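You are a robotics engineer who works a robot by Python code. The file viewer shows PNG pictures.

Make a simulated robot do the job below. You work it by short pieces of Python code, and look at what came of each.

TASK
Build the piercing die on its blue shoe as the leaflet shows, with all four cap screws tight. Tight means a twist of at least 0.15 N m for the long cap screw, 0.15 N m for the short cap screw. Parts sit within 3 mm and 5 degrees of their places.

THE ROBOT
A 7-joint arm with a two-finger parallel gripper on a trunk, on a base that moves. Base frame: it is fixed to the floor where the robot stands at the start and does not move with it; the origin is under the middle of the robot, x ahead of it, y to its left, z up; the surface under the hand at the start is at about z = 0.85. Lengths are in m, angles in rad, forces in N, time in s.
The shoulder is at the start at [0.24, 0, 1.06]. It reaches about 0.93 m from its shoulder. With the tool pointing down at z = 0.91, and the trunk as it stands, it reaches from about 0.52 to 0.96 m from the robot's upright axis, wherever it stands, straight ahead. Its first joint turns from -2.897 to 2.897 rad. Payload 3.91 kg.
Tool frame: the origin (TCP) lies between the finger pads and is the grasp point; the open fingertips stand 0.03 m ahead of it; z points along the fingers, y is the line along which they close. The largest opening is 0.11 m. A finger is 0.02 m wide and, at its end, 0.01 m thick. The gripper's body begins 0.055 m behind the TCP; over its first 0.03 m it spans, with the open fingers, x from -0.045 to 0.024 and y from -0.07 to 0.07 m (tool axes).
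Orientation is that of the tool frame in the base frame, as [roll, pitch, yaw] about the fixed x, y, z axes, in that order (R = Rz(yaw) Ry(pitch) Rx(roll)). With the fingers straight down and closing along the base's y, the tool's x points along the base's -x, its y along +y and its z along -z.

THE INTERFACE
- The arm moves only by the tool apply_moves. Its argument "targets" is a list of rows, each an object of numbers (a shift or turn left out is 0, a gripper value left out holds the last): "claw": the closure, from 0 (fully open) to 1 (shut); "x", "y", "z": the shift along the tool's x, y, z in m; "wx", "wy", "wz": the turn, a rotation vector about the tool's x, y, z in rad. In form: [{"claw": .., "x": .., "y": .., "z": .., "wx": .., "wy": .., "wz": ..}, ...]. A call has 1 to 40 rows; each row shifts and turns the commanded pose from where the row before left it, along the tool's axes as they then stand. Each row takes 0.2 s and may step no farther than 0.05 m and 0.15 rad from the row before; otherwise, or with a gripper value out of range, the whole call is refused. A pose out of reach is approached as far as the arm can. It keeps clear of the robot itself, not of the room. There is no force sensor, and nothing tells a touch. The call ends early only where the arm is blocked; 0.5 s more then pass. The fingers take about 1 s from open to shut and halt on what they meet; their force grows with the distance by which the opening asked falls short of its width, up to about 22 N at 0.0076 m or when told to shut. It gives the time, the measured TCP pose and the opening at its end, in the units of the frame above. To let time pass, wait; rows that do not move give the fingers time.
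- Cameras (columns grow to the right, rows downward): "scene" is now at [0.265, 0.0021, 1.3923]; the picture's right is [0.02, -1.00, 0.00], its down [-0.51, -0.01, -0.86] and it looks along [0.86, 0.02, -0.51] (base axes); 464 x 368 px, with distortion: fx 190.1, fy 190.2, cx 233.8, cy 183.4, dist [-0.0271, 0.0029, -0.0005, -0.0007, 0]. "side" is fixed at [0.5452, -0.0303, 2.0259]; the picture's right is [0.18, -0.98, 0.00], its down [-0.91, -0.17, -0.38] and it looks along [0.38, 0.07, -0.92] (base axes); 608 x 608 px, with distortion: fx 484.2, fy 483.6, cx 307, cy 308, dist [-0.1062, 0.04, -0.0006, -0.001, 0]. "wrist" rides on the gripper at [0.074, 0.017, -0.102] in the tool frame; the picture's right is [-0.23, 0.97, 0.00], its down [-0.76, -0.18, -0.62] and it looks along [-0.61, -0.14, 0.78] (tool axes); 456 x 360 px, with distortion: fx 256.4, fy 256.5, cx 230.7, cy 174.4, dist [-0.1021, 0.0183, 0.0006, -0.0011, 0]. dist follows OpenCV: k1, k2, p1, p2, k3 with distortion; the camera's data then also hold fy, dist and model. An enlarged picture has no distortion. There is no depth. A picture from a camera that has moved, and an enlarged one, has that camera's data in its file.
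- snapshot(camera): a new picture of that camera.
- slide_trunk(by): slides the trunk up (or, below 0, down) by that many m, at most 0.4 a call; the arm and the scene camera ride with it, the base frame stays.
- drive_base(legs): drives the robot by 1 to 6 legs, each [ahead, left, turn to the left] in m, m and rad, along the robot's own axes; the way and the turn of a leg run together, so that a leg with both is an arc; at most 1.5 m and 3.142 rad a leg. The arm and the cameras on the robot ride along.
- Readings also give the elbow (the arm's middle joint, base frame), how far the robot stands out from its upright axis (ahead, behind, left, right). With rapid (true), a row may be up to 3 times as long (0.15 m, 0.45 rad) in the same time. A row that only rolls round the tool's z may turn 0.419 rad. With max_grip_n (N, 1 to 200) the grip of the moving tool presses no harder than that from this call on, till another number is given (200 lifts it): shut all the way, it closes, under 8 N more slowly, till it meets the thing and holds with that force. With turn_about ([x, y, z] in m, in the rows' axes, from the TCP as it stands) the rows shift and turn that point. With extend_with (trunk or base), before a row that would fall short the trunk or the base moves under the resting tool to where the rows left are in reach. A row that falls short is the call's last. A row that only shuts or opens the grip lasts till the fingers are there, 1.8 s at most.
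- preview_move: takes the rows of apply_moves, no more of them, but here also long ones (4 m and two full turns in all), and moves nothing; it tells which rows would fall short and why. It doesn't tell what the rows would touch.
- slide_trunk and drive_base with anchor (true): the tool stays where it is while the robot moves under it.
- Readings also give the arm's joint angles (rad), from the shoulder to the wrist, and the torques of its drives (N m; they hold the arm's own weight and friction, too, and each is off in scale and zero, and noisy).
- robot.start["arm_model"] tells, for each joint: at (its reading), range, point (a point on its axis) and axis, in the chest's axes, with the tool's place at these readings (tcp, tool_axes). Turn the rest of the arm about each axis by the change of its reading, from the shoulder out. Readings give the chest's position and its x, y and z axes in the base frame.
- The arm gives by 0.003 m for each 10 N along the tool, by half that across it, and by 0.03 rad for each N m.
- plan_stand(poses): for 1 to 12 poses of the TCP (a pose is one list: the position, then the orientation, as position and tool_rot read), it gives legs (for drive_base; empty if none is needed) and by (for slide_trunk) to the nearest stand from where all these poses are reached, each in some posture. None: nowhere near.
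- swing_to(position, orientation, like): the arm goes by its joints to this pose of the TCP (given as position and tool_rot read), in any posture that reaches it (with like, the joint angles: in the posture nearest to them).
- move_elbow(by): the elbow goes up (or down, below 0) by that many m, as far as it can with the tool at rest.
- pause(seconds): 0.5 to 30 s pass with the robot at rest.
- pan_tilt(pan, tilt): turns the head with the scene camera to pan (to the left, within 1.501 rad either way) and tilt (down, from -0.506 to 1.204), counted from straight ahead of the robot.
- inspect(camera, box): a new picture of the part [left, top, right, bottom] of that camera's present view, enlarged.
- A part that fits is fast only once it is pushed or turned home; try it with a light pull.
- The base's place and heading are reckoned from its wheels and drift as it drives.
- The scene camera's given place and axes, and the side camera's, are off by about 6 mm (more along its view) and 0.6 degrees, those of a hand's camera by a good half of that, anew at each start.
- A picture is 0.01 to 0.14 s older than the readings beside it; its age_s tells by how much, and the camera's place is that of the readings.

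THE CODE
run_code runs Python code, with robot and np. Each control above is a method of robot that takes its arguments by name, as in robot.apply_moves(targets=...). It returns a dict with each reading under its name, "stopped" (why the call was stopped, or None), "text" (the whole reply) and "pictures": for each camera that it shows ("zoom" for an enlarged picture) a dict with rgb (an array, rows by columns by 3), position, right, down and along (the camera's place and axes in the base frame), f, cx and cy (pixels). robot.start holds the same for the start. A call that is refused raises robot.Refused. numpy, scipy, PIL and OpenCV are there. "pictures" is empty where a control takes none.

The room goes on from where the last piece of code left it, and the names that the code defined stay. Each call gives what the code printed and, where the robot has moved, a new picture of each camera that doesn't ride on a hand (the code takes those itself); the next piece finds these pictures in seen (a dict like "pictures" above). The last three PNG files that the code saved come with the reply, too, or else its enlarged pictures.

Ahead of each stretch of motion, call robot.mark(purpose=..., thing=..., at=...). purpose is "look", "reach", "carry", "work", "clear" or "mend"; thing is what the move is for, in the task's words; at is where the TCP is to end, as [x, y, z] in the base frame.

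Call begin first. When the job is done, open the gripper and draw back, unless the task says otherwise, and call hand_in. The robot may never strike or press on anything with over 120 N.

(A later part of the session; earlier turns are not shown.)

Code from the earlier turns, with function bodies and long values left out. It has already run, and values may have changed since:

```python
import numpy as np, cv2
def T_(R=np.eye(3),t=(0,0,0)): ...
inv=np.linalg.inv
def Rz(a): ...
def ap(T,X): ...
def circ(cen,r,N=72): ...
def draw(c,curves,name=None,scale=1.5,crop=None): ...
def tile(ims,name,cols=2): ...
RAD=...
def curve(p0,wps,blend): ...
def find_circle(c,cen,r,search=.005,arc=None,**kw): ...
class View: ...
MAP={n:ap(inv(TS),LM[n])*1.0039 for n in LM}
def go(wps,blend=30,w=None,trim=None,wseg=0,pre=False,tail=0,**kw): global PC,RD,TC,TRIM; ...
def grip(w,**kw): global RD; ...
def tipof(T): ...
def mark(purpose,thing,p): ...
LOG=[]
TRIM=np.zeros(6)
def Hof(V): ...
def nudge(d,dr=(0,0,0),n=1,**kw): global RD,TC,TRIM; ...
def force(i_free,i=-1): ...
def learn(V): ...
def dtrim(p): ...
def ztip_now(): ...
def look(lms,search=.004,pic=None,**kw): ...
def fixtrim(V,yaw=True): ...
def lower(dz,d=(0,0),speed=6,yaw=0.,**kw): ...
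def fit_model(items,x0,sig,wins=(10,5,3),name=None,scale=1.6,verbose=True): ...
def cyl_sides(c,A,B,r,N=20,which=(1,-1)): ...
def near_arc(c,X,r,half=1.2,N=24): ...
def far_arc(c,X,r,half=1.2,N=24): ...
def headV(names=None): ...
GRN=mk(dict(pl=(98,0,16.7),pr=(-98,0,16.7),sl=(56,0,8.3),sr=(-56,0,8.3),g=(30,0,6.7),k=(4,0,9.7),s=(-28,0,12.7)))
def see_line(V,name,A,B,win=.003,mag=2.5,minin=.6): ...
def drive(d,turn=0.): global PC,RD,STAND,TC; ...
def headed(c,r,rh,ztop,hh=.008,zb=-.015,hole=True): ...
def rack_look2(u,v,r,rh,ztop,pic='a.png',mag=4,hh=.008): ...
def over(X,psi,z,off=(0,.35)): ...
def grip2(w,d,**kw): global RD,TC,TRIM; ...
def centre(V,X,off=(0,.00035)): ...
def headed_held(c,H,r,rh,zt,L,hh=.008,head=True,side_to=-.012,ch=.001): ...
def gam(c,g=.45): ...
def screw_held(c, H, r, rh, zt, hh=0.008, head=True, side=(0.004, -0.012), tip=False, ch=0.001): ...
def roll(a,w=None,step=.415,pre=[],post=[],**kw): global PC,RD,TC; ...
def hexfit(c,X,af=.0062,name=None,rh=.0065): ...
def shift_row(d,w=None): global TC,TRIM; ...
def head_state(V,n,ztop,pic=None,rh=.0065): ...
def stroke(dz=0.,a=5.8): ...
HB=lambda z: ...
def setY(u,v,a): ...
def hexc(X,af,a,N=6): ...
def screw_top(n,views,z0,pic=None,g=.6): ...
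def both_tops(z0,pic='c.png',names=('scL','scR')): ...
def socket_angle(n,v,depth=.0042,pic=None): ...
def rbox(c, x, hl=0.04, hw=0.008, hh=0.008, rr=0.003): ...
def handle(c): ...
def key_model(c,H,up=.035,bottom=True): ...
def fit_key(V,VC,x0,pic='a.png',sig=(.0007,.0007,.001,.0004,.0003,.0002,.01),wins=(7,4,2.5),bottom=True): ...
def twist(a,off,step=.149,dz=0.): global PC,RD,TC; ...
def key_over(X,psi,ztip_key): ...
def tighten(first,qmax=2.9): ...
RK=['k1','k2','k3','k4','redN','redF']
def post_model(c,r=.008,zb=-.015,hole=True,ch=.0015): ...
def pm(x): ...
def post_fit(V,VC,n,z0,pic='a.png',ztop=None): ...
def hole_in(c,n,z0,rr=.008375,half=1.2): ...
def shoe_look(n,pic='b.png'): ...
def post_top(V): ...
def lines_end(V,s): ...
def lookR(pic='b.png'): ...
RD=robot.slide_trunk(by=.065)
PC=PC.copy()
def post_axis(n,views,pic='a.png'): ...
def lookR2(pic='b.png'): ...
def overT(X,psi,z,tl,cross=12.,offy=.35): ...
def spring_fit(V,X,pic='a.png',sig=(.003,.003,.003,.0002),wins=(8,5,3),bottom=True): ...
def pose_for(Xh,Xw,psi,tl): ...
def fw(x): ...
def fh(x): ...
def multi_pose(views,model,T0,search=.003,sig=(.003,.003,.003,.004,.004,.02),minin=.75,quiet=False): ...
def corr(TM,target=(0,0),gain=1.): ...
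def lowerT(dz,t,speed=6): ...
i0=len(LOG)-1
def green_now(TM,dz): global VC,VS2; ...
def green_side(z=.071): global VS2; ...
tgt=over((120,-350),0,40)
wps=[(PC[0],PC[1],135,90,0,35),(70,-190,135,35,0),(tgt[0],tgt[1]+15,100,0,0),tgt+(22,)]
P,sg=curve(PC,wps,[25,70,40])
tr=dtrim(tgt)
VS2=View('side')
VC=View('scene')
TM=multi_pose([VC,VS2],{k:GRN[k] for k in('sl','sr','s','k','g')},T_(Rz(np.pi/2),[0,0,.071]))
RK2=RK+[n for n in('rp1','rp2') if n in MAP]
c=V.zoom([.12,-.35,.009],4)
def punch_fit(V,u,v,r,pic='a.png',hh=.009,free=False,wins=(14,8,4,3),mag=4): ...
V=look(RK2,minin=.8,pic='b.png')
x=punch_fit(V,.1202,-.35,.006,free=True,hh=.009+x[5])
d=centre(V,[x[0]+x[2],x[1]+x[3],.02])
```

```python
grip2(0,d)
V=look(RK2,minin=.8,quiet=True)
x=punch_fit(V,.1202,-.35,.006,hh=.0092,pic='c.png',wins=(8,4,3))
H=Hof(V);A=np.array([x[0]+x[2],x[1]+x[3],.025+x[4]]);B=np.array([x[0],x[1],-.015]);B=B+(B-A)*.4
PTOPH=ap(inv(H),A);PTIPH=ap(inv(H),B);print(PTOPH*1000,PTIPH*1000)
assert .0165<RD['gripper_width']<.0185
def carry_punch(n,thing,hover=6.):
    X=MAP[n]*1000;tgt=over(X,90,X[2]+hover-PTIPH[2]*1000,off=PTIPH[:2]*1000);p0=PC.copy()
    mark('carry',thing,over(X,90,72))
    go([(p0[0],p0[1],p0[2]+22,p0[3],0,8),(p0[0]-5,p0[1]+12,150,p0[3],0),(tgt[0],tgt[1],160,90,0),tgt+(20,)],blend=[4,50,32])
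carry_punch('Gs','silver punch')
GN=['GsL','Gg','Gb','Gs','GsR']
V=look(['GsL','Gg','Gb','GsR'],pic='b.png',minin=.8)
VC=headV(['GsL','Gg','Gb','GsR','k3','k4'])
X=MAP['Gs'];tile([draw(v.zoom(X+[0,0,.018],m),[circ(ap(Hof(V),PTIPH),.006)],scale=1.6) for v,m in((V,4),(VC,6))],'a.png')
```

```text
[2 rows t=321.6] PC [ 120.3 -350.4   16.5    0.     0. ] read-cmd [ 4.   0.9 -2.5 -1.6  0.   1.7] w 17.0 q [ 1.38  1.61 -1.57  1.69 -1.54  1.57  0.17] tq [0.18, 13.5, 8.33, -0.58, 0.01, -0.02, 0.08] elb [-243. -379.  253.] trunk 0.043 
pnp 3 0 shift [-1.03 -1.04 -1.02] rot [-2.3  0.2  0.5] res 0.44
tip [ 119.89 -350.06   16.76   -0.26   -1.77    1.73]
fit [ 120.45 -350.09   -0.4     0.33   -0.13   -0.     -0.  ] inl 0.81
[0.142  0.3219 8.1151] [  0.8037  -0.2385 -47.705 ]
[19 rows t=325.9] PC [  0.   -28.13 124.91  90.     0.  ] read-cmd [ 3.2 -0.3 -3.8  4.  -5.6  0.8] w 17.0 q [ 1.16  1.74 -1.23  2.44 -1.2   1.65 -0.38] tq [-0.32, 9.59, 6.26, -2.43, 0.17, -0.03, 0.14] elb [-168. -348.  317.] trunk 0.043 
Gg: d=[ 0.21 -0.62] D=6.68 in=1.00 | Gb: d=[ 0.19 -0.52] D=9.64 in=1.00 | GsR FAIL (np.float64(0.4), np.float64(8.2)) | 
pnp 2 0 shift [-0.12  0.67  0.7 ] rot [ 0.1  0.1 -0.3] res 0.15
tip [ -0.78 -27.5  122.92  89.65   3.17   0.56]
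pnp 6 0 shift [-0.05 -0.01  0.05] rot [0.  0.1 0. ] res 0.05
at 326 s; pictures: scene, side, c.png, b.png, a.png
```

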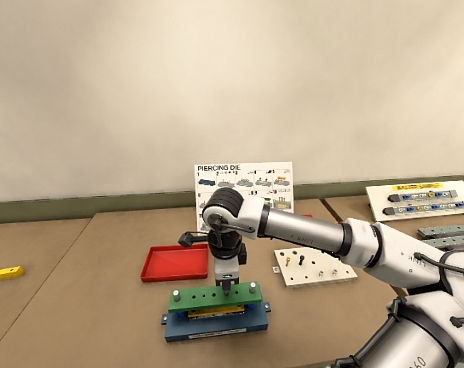

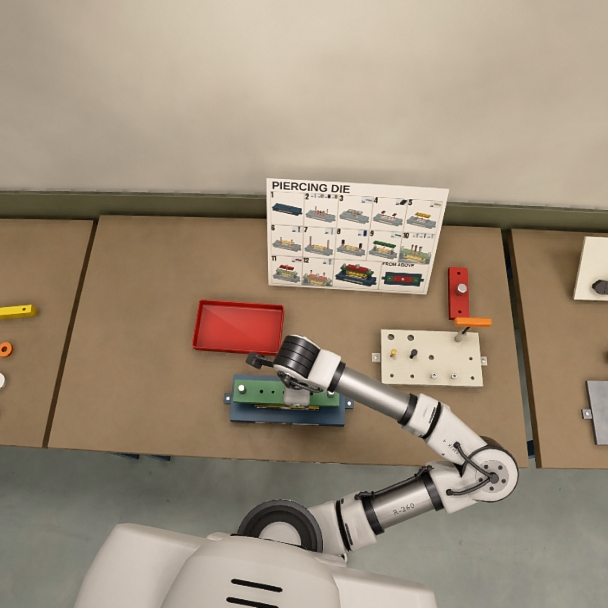

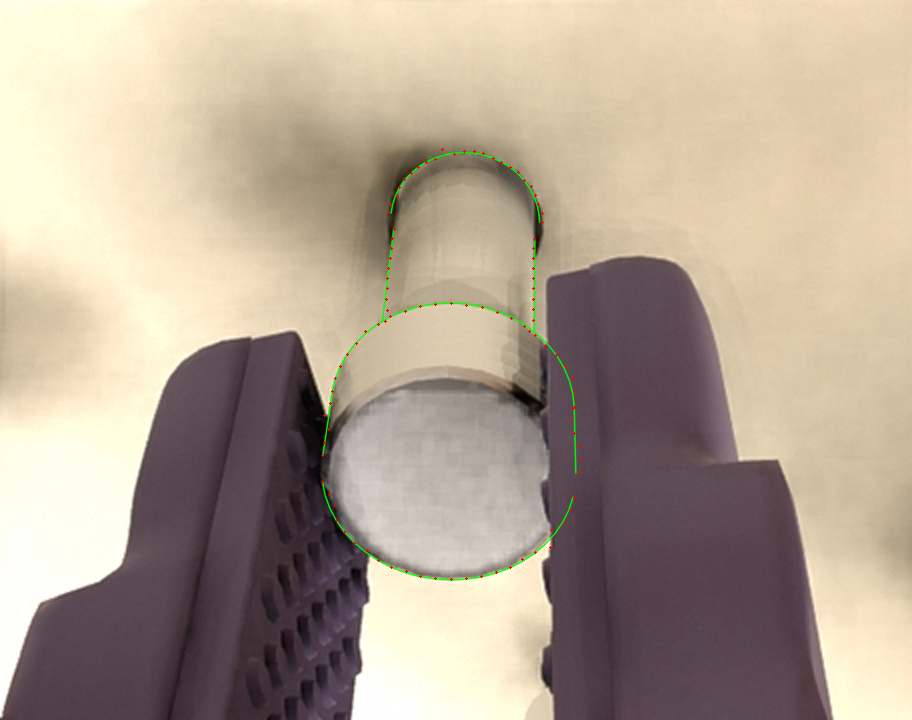

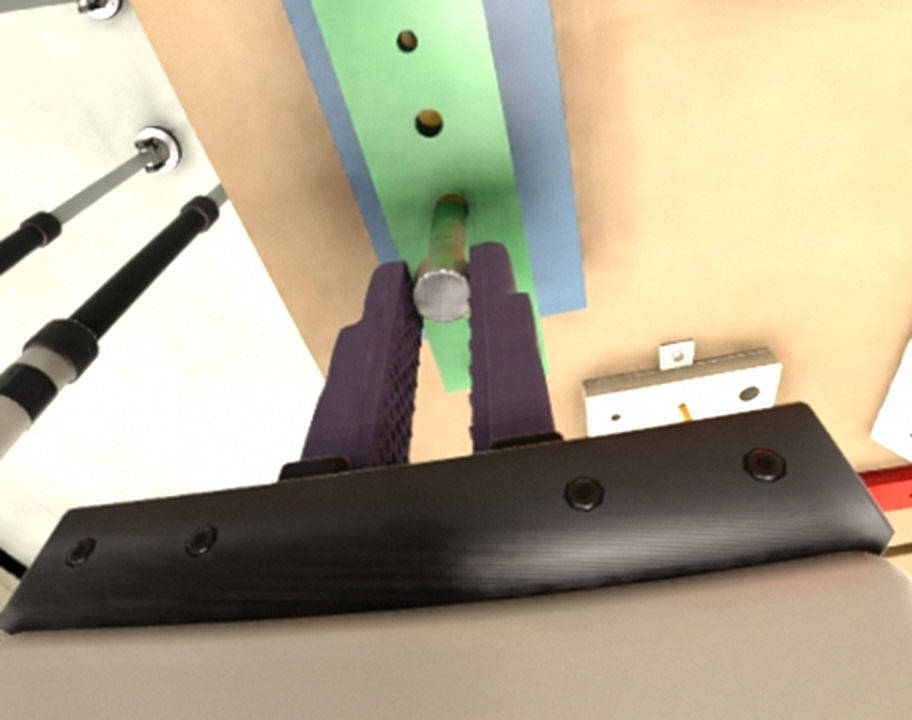

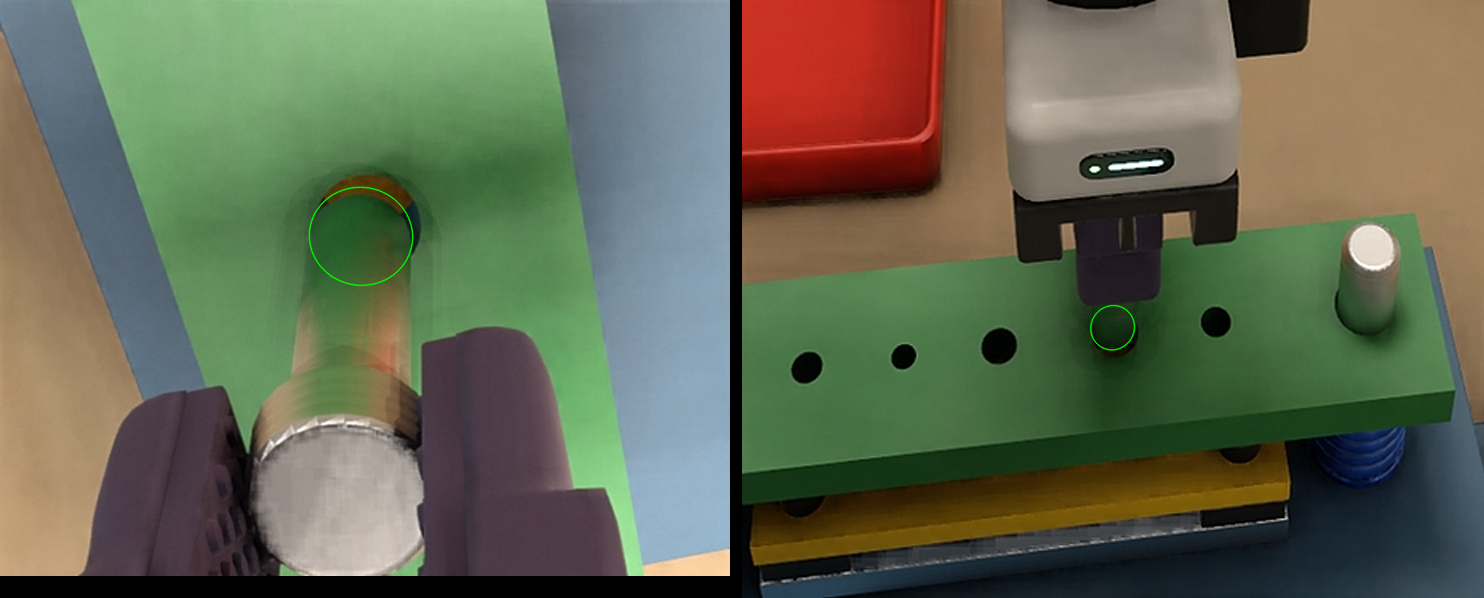

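```python
def punch_held(V,VC,n,r,pic='a.png',wins=(9,5,3),ch=.001):
    X=MAP[n];H=Hof(V);B0=ap(H,PTIPH);A0=ap(H,PTOPH)
    c=gam(V.zoom((B0+A0)/2,4.2),.6);cc=gam(VC.zoom(B0+[0,0,.008],6),.45)
    def at(x,s): B=np.array(x[:3]);A=np.array([x[3],x[4],A0[2]]);return B+(A-B)*s/(A0[2]-B[2])
    def fw(x): return cyl_sides(c,at(x,.004),at(x,.028),r,N=20)+[near_arc(c,at(x,ch),r,1.1),far_arc(c,at(x,A0[2]-x[2]-.0005),r+.0029,.8),near_arc(c,at(x,A0[2]-x[2]-.0092),r+.0029,.8)]
    def fc(x): return cyl_sides(cc,at(x,.003),at(x,.014),r,N=10)+[near_arc(cc,at(x,ch),r,1.3)]
    x=fit_model([(c,fw),(cc,fc)],[*B0,*A0[:2]],[.0012,.0012,.0005,.0004,.0004],wins=wins,name=pic,scale=1.6)
    print('tip-hole',np.round((x[:3]-X)*1000,2),'top-hole',np.round((x[3:5]-X[:2])*1000,2),'tip in hand',np.round(ap(inv(H),x[:3])*1000,2));return x
def gre_lines(V,v0,v1):
    T=TM
    for nm,y in (('gr',-.025),('gf',.025)): see_line(V,nm,ap(T,[v0,y,0]),ap(T,[v1,y,0]),win=.002,mag=2.6)
    V.pnp();print(np.round(tipof(V.tool()),2))
gre_lines(V,.03,-.025)
xp=punch_held(V,VC,'Gs',.006)
```

```text
gr [-0.02  0.  ] [-0.1  0. ] 1.0 | gf [-0.02  0.  ] [-0.09  0.  ] 1.0 | pnp 2 2 shift [-0.14  0.67  0.72] rot [ 0.2  0.5 -0.6] res 0.31
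[ -0.75 -27.51 122.94  89.68   3.25   0.61]
fit [ -0.88 -27.99  72.88  -1.1  -27.13] inl 0.76
tip-hole [-1.12 -0.66  1.68] top-hole [-1.34  0.2 ] tip in hand [ -0.52   0.29 -50.05]
at 326 s; pictures: a.png
```

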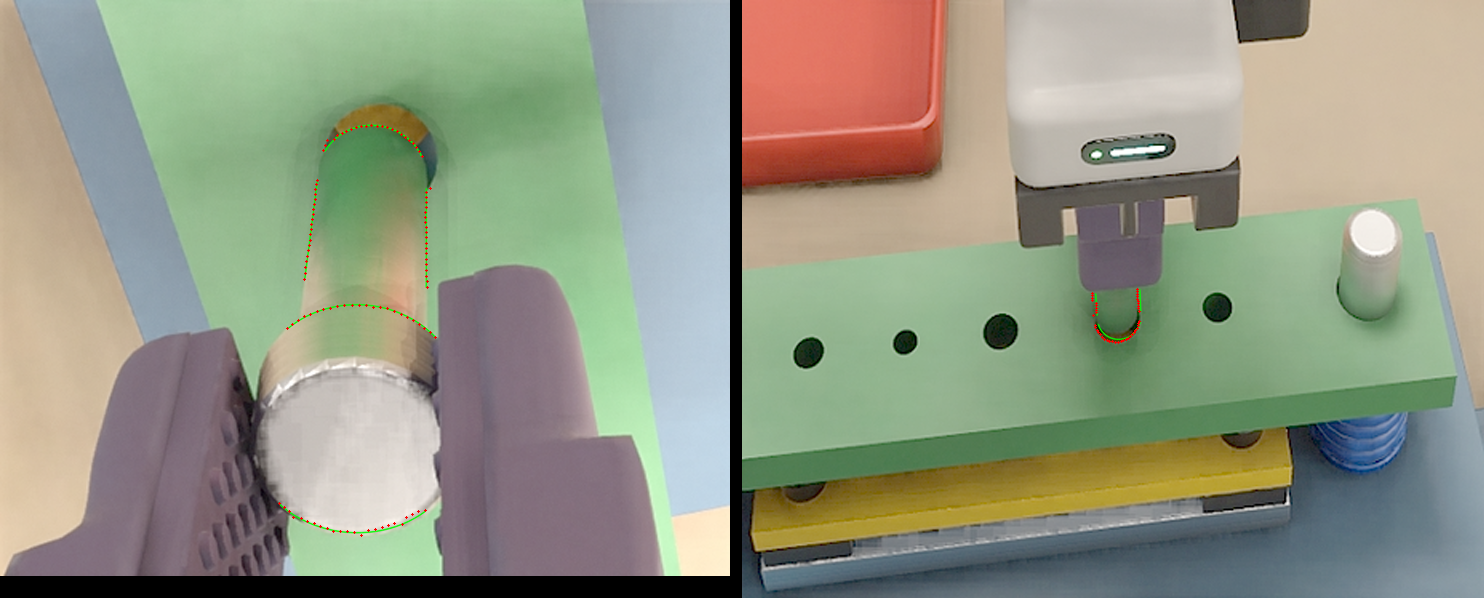

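```python
learn(V);i0=len(LOG)-1
lower(1.5,d=(.0011,0),speed=3)
V=look(['Gg','Gb'],minin=.8,search=.002);gre_lines(V,.03,-.025);VC=headV(['GsL','Gg','Gb','GsR','k3','k4'])
PTIPH=np.array([.00015,.0003,-.048])
def punch_held(V,VC,n,r,pic='a.png',wins=(7,4,2.5),ch=.001,sides=(.004,.028),arc=True):
    X=MAP[n];H=Hof(V);B0=ap(H,PTIPH);A0=ap(H,PTOPH)
    c=gam(V.zoom((B0+A0)/2,4.2),.6);cc=gam(VC.zoom(B0+[0,0,.008],6),.45)
    def at(x,s): B=np.array(x[:3]);A=np.array([x[3],x[4],A0[2]]);return B+(A-B)*s/(A0[2]-B[2])
    def fw(x): return cyl_sides(c,at(x,sides[0]),at(x,sides[1]),r,N=20)+([near_arc(c,at(x,ch),r,1.1)] if arc else [])+[far_arc(c,at(x,A0[2]-x[2]-.0005),r+.0029,.8),near_arc(c,at(x,A0[2]-x[2]-.0092),r+.0029,.8)]
    def fc(x): return cyl_sides(cc,at(x,.005),at(x,.014),r,N=10)
    x=fit_model([(c,fw),(cc,fc)],[*B0,*A0[:2]],[.001,.001,.0003,.0004,.0004],wins=wins,name=pic,scale=1.6)
    print('tip-hole',np.round((x[:3]-X)*1000,2),'top-hole',np.round((x[3:5]-X[:2])*1000,2),'tip in hand',np.round(ap(inv(H),x[:3])*1000,2));return x
xp=punch_held(V,VC,'Gs',.006)
```

```text
[1 rows t=326.3] PC [  0.   -28.13 123.41  90.     0.  ] read-cmd [ 2.9 -0.2 -4.5  4.  -3.6 -0.1] w 17.0 q [ 1.16  1.74 -1.23  2.44 -1.2   1.65 -0.38] tq [-0.18, 9.09, 6.01, -2.31, 0.0, -0.05, 0.05] elb [-164. -348.  313.] trunk 0.043 
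Gg: d=[-0.91  0.83] D=6.72 in=1.00 | Gb: d=[-0.88  0.76] D=9.71 in=1.00 | 
pnp 2 0 shift [ 0.82 -0.85 -0.47] rot [-0.1 -0.1  0.4] res 0.19
tip [  0.3  -27.39 121.82  89.73   3.87   0.75]
gr [-0.03  0.  ] [-0.01  0.  ] 1.0 | gf [-0.06  0.  ] [ 0. -0.] 1.0 | pnp 2 2 shift [ 0.82 -0.84 -0.49] rot [-0.2 -0.1  0.5] res 0.23
[  0.3  -27.39 121.8   89.72   3.94   0.7 ]
pnp 6 0 shift [-0.11  0.05  0.16] rot [0.1 0.1 0. ] res 0.05
fit [  0.52 -26.8   74.52  -0.1  -27.28] inl 0.92
tip-hole [0.28 0.53 3.32] top-hole [-0.35  0.05] tip in hand [  0.56  -0.03 -47.28]
at 326 s; pictures: scene, side, a.png
```

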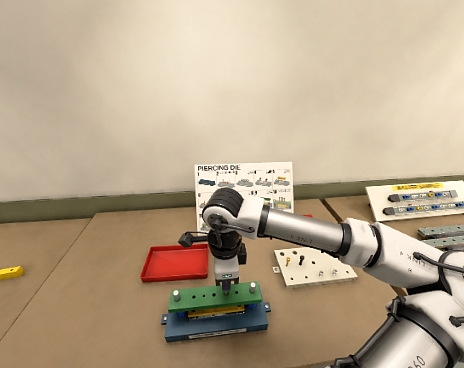

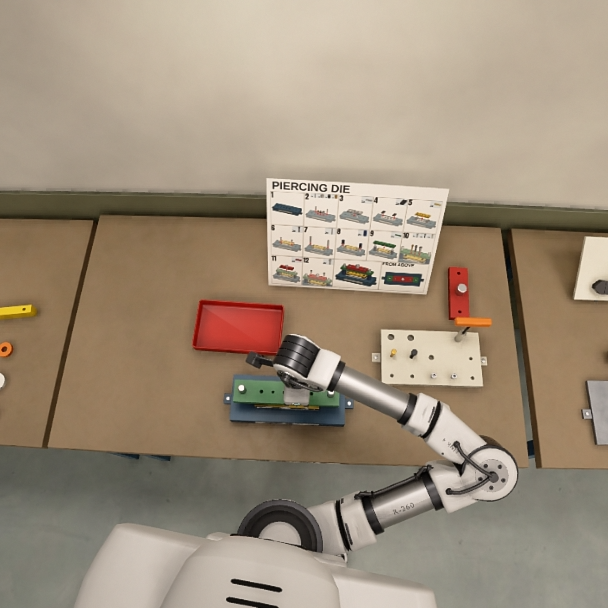

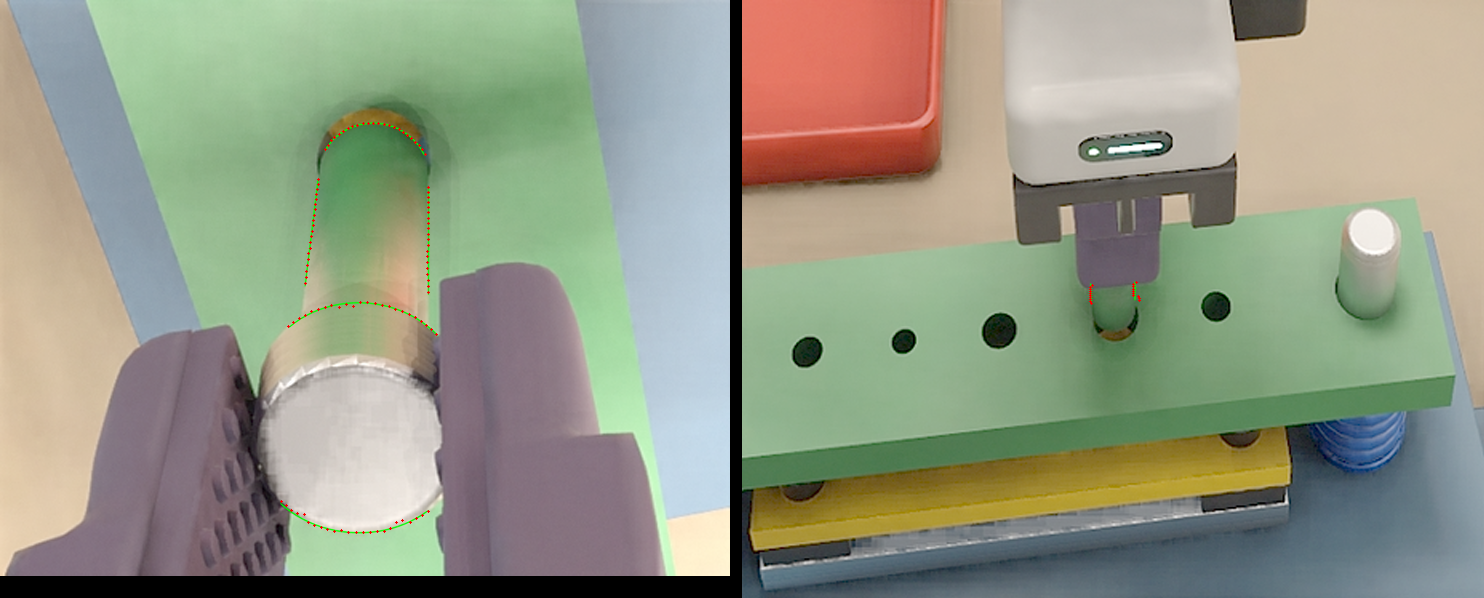

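```python
i0=len(LOG)-1
lower(8,d=(-.0001,-.00035),speed=4);F=force(i0);print(F,ztip_now())
if F[2]<3.5:
    lower(29,speed=9);print(force(i0),ztip_now())
V=look(['GsL','Gg','Gb'],minin=.8,search=.002,pic='b.png');gre_lines(V,.03,-.015);VC=headV(['GsL','Gg','Gb','GsR','k3','k4'])
print('top',ap(Hof(V),PTOPH)*1000,'tip',ap(Hof(V),[.0005,0,-.0475])*1000,MAP['Ys']*1000)
c=V.zoom(ap(Hof(V),PTOPH),5);draw(c,[circ(ap(Hof(V),PTOPH),.0085)],'a.png');
```

```text
[3 rows t=327.2] PC [  0.   -28.13 115.41  90.     0.  ] read-cmd [ 2.  -1.5 -3.6  4.  -5.6 -0.2] w 17.0 q [ 1.16  1.74 -1.25  2.45 -1.23  1.64 -0.38] tq [0.43, 8.99, 6.18, -1.91, 0.06, -0.05, 0.03] elb [-165. -348.  311.] trunk 0.043 
[ 0.92  0.18 -0.06 -0.04  0.12 -0.02] 0.11431840114850236
[4 rows t=328.4] PC [  0.   -28.13  86.41  90.     0.  ] read-cmd [ 3.5 -0.3 -4.4  1.  -7.6 -3.1] w 17.0 q [ 1.16  1.7  -1.34  2.48 -1.31  1.6  -0.37] tq [-0.28, 9.05, 5.38, -0.93, 0.88, 0.24, 0.08] elb [-167. -351.  298.] trunk 0.043 
[ 4.06 -0.36  0.15  0.03  0.02  0.03] 0.08451857170842611
Gg: d=[-0.18 -0.92] D=6.71 in=1.00 | Gb: d=[-0.15 -0.94] D=9.71 in=1.00 | 
pnp 2 0 shift [ 0.15  0.88 -0.11] rot [ 0.1 -0.2  0.3] res 0.15
tip [ -0.11 -27.7   84.4   89.57   6.81   1.12]
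gr [-0.04  0.  ] [-0.05  0.  ] 1.0 | gf [-0.01  0.  ] [-0.03  0.  ] 1.0 | pnp 2 2 shift [ 0.15  0.89 -0.08] rot [ 0.1 -0.1  0.2] res 0.25
[ -0.09 -27.69  84.43  89.58   6.89   1.18]
pnp 5 0 shift [0.25 0.02 0.18] rot [-0.1  0.3  0.5] res 0.11
top [ -0.4653 -27.5563  92.5447] tip [  0.2423 -27.1353  36.9336] [  0.584 -27.65   32.   ]
at 328 s; pictures: scene, side, b.png, a.png
```

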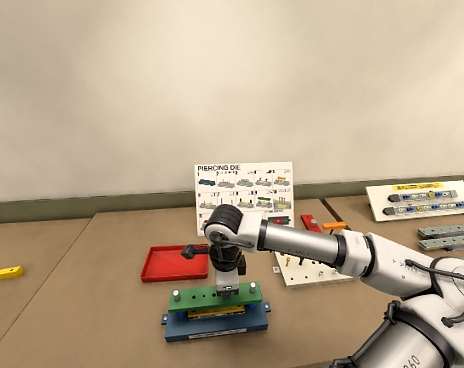

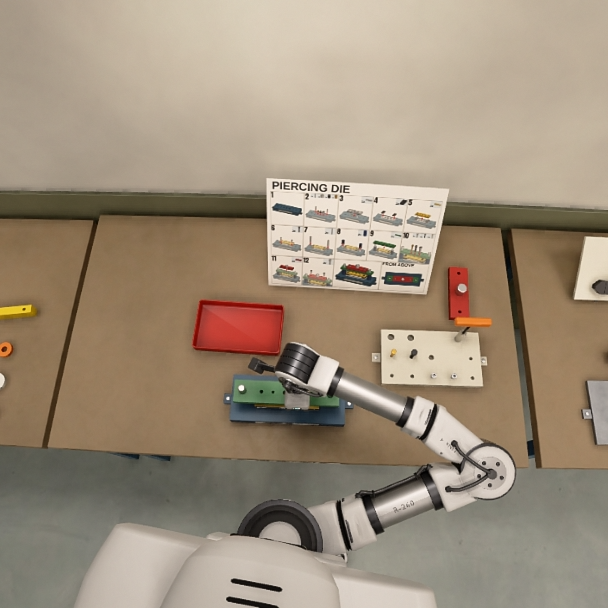

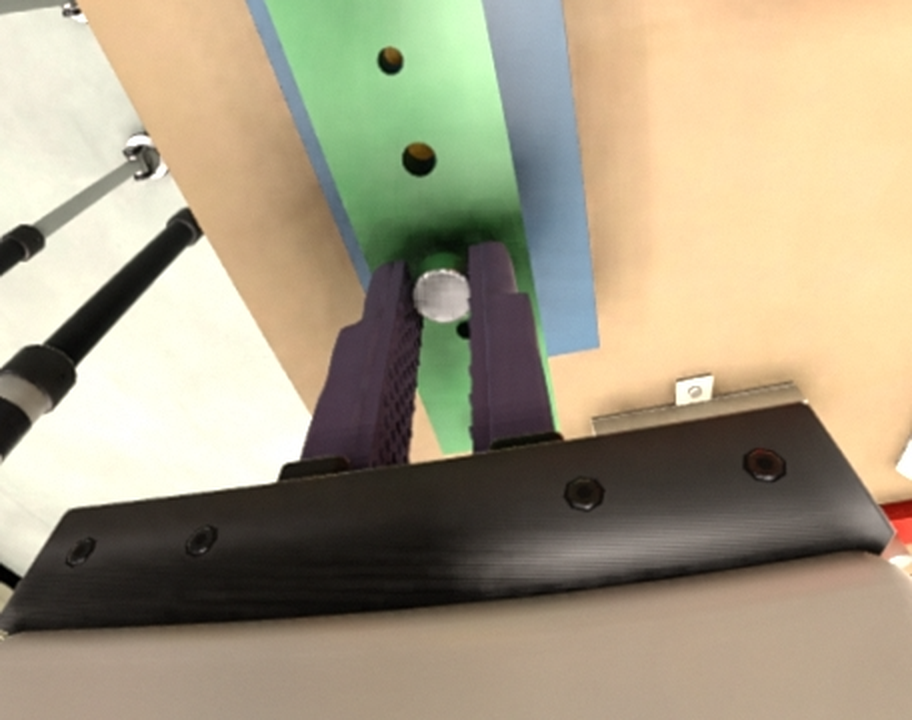

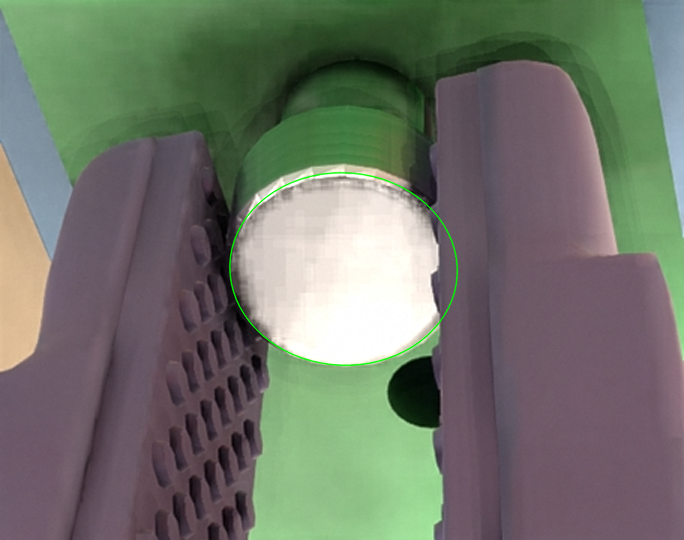

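```python
mark('work','silver punch',over(MAP['Gs']*1000,90,72.5))
lower(13.2,d=(.0005,-.0001),speed=4);print(force(i0),ztip_now())
V=look(['GsL','Gg','Gb'],minin=.8,search=.002,pic='b.png');gre_lines(V,.03,-.015)
print('top',ap(Hof(V),PTOPH)*1000)
c=V.zoom(ap(Hof(V),PTOPH),5);draw(c,[circ(ap(Hof(V),PTOPH),.0085)],'a.png');
```

```text
[4 rows t=329.5] PC [  0.   -28.13  73.21  90.     0.  ] read-cmd [ 2.7  0.8 -2.4 -1.  -5.6 -0.1] w 17.0 q [ 1.16  1.7  -1.38  2.48 -1.35  1.59 -0.37] tq [-0.26, 9.4, 5.62, -1.33, 0.31, 0.22, 0.02] elb [-166. -351.  296.] trunk 0.043 
[ 2.32  0.14  0.46  0.09  0.11 -0.04] 0.07331817615233968
Gg: d=[-0.66 -1.54] D=6.66 in=1.00 | Gb: d=[-0.69 -1.32] D=9.62 in=1.00 | 
pnp 2 0 shift [0.84 1.65 1.07] rot [ 0.2  0.2 -0.2] res 0.16
tip [  0.1  -27.75  73.02  89.58   2.32   0.45]
gr [ 0.01 -0.  ] [-0.04  0.  ] 1.0 | gf [-0.06  0.  ] [-0.07  0.  ] 1.0 | pnp 2 2 shift [0.81 1.65 1.01] rot [ 0.2  0.5 -0.3] res 0.3
[  0.11 -27.77  72.96  89.6    2.5    0.4 ]
top [ -0.2361 -27.6244  81.071 ]
at 329 s; pictures: scene, side, b.png, a.png
```

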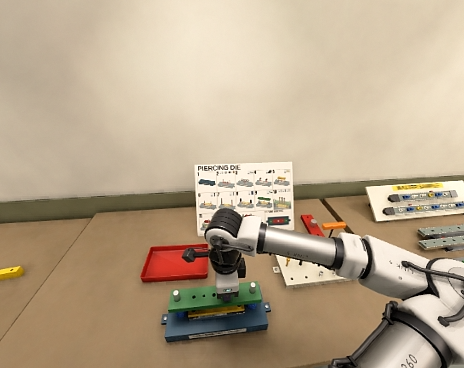

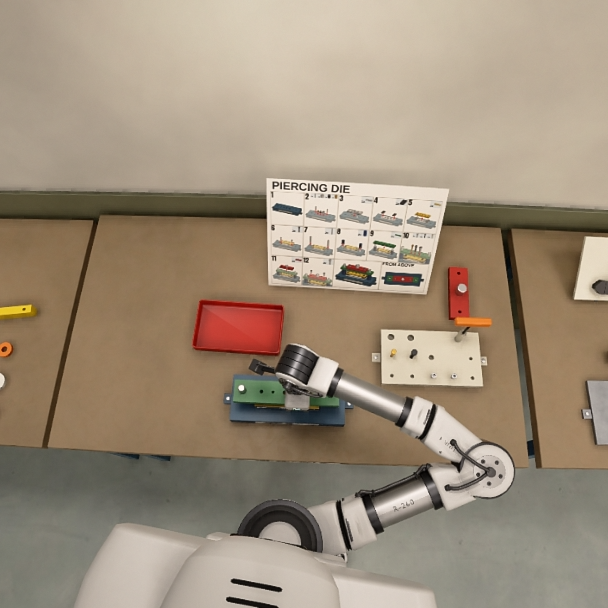

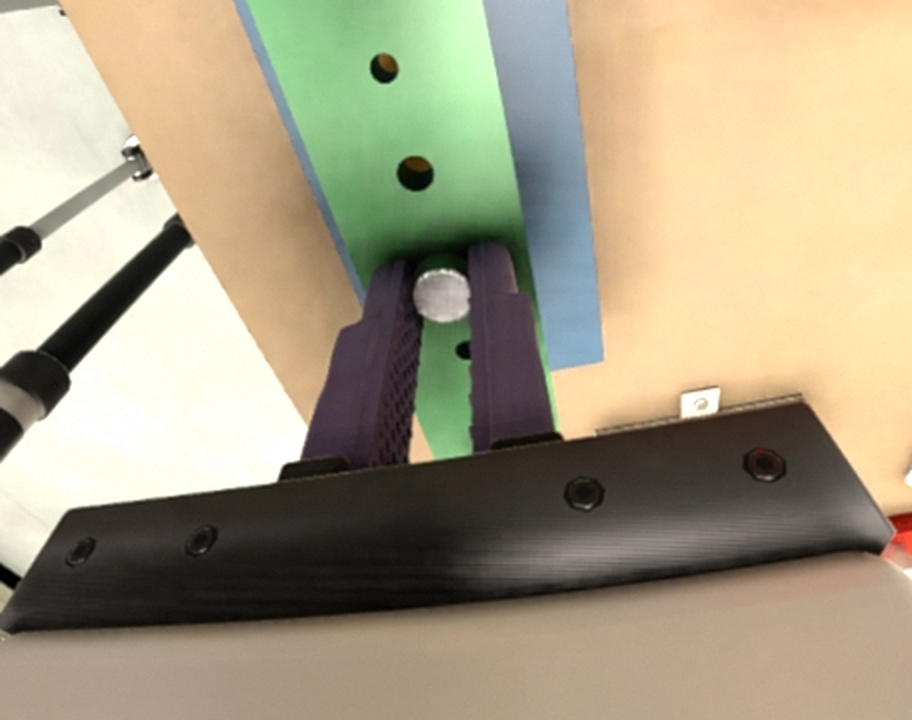

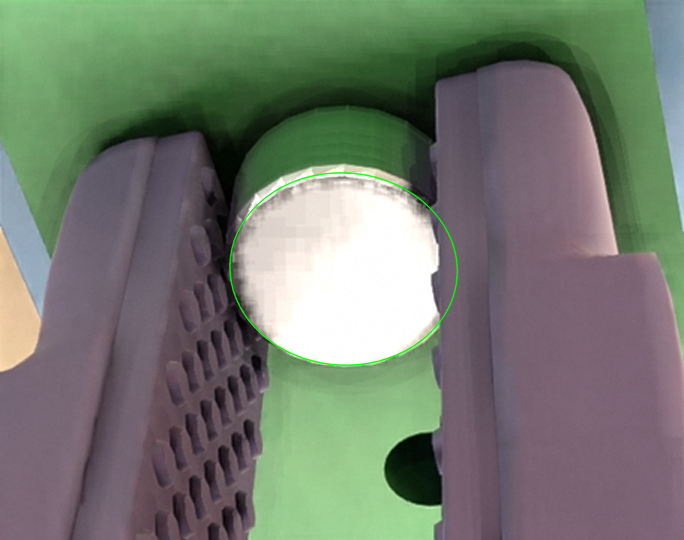

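```python
lower(2.2,speed=3);F=force(i0);print(F,ztip_now())
V=look(['GsL','Gg','Gb'],minin=.8,search=.002);gre_lines(V,.03,-.015);print('top',ap(Hof(V),PTOPH)*1000)
def to_rack(thing,u,v,psi,w=32,zh=38,zg=16.5,ztr=130):
    mark('clear',thing[0],(PC[0],PC[1],ztr-10,PC[3],0))
    grip2(w,np.array([0,0,.001]));TRIM[2]-=.001;PC[2]+=1
    tgt=over((u,v),psi,zh);mark('reach',thing[1],over((u,v),psi,zg))
    mid=(np.array(PC[:2])*.4+np.array(tgt[:2])*.6)
    go([(PC[0],PC[1],ztr,PC[3],0,35),(mid[0],mid[1],ztr,PC[3]*.4+psi*.6,0),(tgt[0],tgt[1],zh+45,psi,0),tgt+(22,)],blend=[22,55,35],trim=dtrim(tgt))
if F[2]>2.5:
    to_rack(('silver punch','black punch'),120,-300,90)
    V=look(RK2,minin=.8,pic='b.png');x=punch_fit(V,.1202,-.30,.0045,free=True)
```

```text
[1 rows t=329.7] PC [  0.   -28.13  71.01  90.     0.  ] read-cmd [ 2.7  0.8 -0.2 -1.  -5.6 -0.1] w 17.0 q [ 1.16  1.7  -1.38  2.48 -1.35  1.59 -0.37] tq [-0.33, 8.37, 3.67, -1.0, 0.03, 0.07, 0.02] elb [-167. -353.  294.] trunk 0.043 
[ 1.11 -0.1   8.68  0.09  0.14 -0.04] 0.07331817615233968
Gg: d=[-0.62 -1.57] D=6.67 in=1.00 | Gb: d=[-0.64 -1.32] D=9.62 in=1.00 | 
pnp 2 0 shift [0.82 1.7  1.23] rot [ 0.2  0.2 -0.1] res 0.12
tip [  0.11 -27.76  73.1   89.58   1.76   0.14]
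gr [ 0.02 -0.  ] [-0.02  0.  ] 1.0 | gf [-0.07  0.  ] [-0.09  0.  ] 1.0 | pnp 2 2 shift [0.78 1.7  1.13] rot [ 0.1  0.5 -0.2] res 0.34
[  0.11 -27.78  73.    89.6    1.96   0.06]
top [ -0.2286 -27.6316  81.1168]
[2 rows t=330.7] PC [  0.   -28.13  71.01  90.     0.  ] read-cmd [ 2.8  0.9 -1.3 -0.  -1.6 -0.1] w 31.5 q [ 1.16  1.7  -1.38  2.48 -1.35  1.59 -0.37] tq [-0.03, 8.84, 4.24, -0.9, 0.18, 0.03, 0.08] elb [-167. -353.  294.] trunk 0.043 
[13 rows t=333.7] PC [ 120.35 -300.     38.     90.      0.  ] read-cmd [ 2.2 -0.8 -1.5  1.   0.6  5.7] w 31.9 q [ 1.36  1.6  -1.51  1.81 -1.53  1.62 -1.27] tq [0.14, 12.95, 8.16, -0.29, 0.02, -0.07, 0.15] elb [-236. -373.  254.] trunk 0.043 
k1 FAIL (np.float64(0.56), np.float64(8.9)) | k2 FAIL (np.float64(0.52), np.float64(8.8)) | k3: d=[-0.26 -0.25] D=9.18 in=1.00 | k4: d=[-0.18 -0.19] D=9.19 in=1.00 | redN: d=[-0.33  0.17] D=8.55 in=1.00 | rp1: d=[-0.3 -0.1] D=17.16 in=1.00 | rp2: d=[-0.26 -0.07] D=17.17 in=1.00 | 
pnp 5 0 shift [0.14 0.21 0.14] rot [0.  0.2 1.1] res 0.51
tip [ 119.9  -298.32   38.58   90.21   -0.03   -0.28]
fit [ 120.2  -299.73   -0.05   -0.15    0.05    0.31   -0.11] inl 0.94
at 334 s; pictures: scene, side, b.png, a.png
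```

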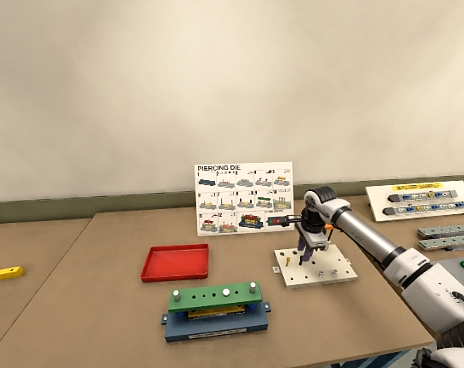

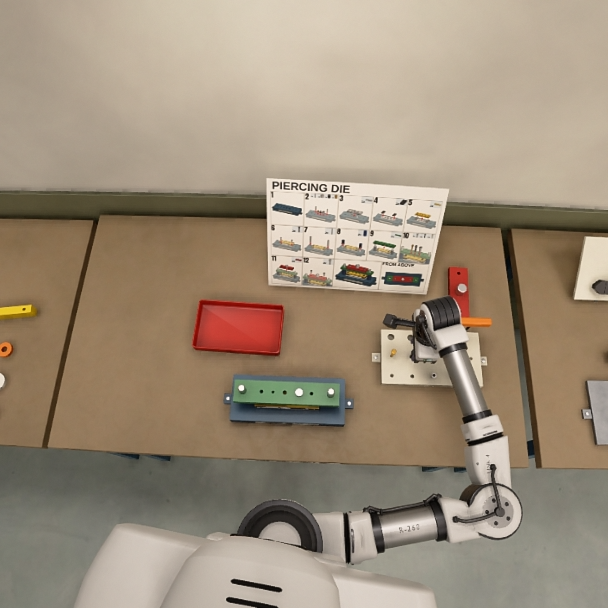

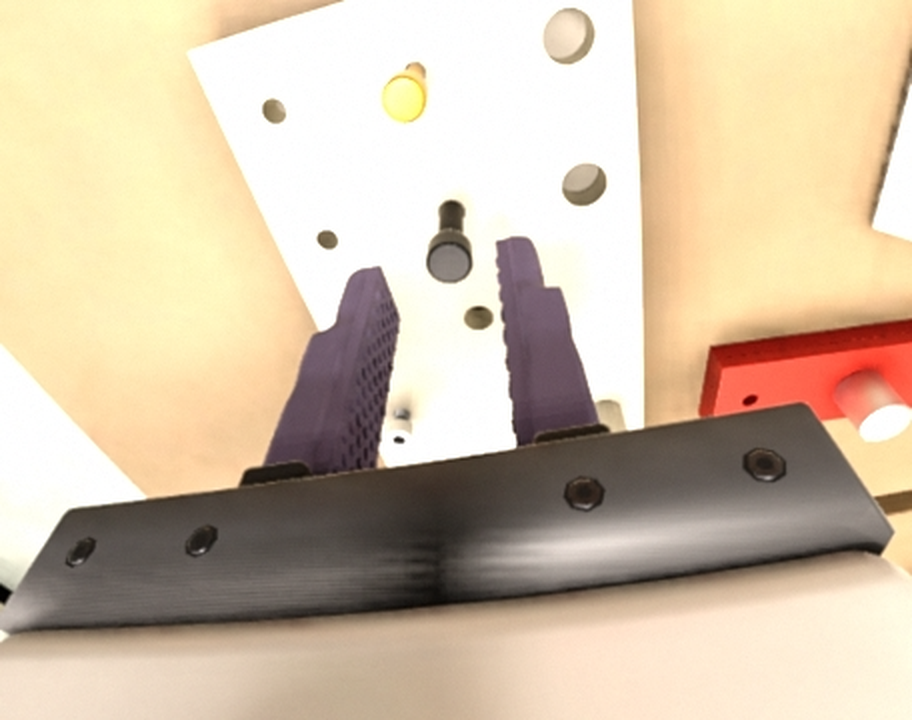

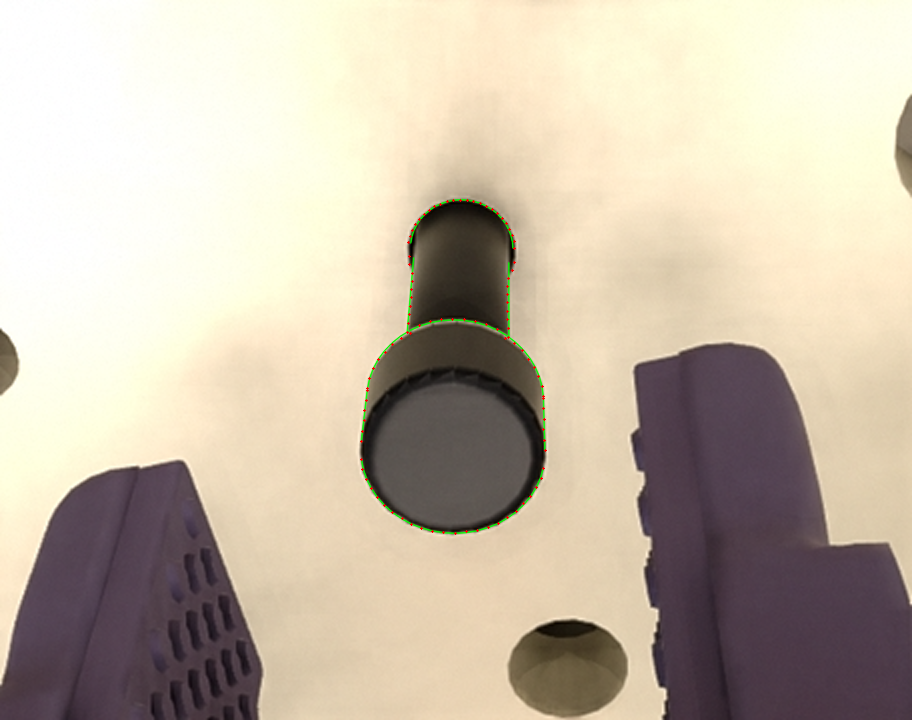

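```python
def pick_punch(u,v,r,x,psi=90):
    global V,PTOPH,PTIPH
    learn(V)
    go([over(((x[0]+x[2])*1000,(x[1]+x[3])*1000),psi,16.3)+(10,)],trim=fixtrim(V),early=True)
    V=look(RK2,minin=.8,quiet=True);x=punch_fit(V,u,v,r,hh=.0092,pic=None,wins=(8,4,3))
    d=centre(V,[x[0]+x[2],x[1]+x[3],.02]);print(d*1000);assert np.linalg.norm(d)<.003
    grip2(0,d)
    V=look(RK2,minin=.8,quiet=True);x=punch_fit(V,u,v,r,hh=.0092,pic='c.png',wins=(8,4,3))
    H=Hof(V);A=np.array([x[0]+x[2],x[1]+x[3],.025+x[4]]);B=np.array([x[0],x[1],-.015]);B=B+(B-A)*.4
    PTOPH=ap(inv(H),A);PTIPH=ap(inv(H),B);print(PTOPH*1000,PTIPH*1000)
    assert abs(RD['gripper_width']-2*r-.0055)<.0012
pick_punch(.1202,-.30,.0045,x)
carry_punch('Gb','black punch',hover=5.5)
V=look(['GsL','Gg'],pic='b.png',minin=.8);gre_lines(V,.055,.005)
VC=headV(['GsL','Gg','GsR','k3','k4'])
xp=punch_held(V,VC,'Gb',.0045)
```

```text
[3 rows t=334.7] PC [ 120.5  -299.88   16.3    90.      0.  ] read-cmd [ 3.2 -1.2 -0.7  1.  -1.6  0.2] w 31.9 q [ 1.36  1.57 -1.55  1.8  -1.57  1.59 -1.27] tq [-0.47, 12.67, 7.99, -0.38, 0.03, -0.06, 0.03] elb [-236. -375.  243.] trunk 0.043 
pnp 4 0 shift [0.5  0.21 0.7 ] rot [ 0.2  0.9 -0.3] res 0.43
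tip [ 120.7  -300.85   16.48   89.66    0.27   -0.98]
fit [ 120.22 -299.74   -0.46   -1.45   -2.03   -0.     -0.  ] inl 0.95
[-0.5891 -0.3406  0.    ]
[2 rows t=335.6] PC [ 120.5  -299.88   16.3    90.      0.  ] read-cmd [ 2.7 -0.4 -2.   1.  -1.6  2.2] w 13.7 q [ 1.36  1.57 -1.55  1.81 -1.57  1.59 -1.27] tq [0.05, 12.92, 8.29, -0.4, 0.08, 0.02, 0.06] elb [-236. -376.  242.] trunk 0.043 
pnp 4 0 shift [ 0.43 -0.43  0.3 ] rot [-0.5 -0.1  1.1] res 0.4
tip [ 119.76 -300.64   16.42   89.67    1.04   -0.34]
fit [ 120.06 -299.74   -0.74   -0.6    -0.67   -0.     -0.  ] inl 0.76
[0.2958 0.4416 7.9096] [  1.1578  -0.5381 -47.1572]
[15 rows t=339.2] PC [ -0.22   3.51 123.86  90.     0.  ] read-cmd [ 2.3 -1.4 -2.9  1.  -1.6  0.2] w 13.7 q [ 1.1   1.87 -1.27  2.44 -1.15  1.52 -0.33] tq [0.38, 8.82, 6.0, -2.72, 0.17, 0.03, 0.02] elb [-150. -327.  359.] trunk 0.043 
GsL: d=[-0.01  0.7 ] D=8.32 in=1.00 | Gg: d=[0.01 0.63] D=6.72 in=1.00 | 
pnp 2 0 shift [-0.04 -0.72 -0.43] rot [-0.1 -0.1  0.2] res 0.14
tip [ -1.36   2.27 122.69  89.7   -2.7   -0.72]
gr [-0.01  0.  ] [-0.03  0.  ] 1.0 | gf [-0.07  0.  ] [-0.08  0.  ] 1.0 | pnp 2 2 shift [-0.07 -0.73 -0.49] rot [-0.1  0.   0.2] res 0.29
[ -1.36   2.26 122.63  89.71  -2.59  -0.73]
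pnp 5 0 shift [0.03 0.14 0.08] rot [0.1 0.2 0.1] res 0.1
fit [-1.17  3.07 75.48 -1.85  2.56] inl 0.75
tip-hole [-1.48 -1.6   4.28] top-hole [-2.16 -2.11] tip in hand [  0.85  -0.31 -47.14]
at 339 s; pictures: scene, side, c.png, b.png, a.png
```

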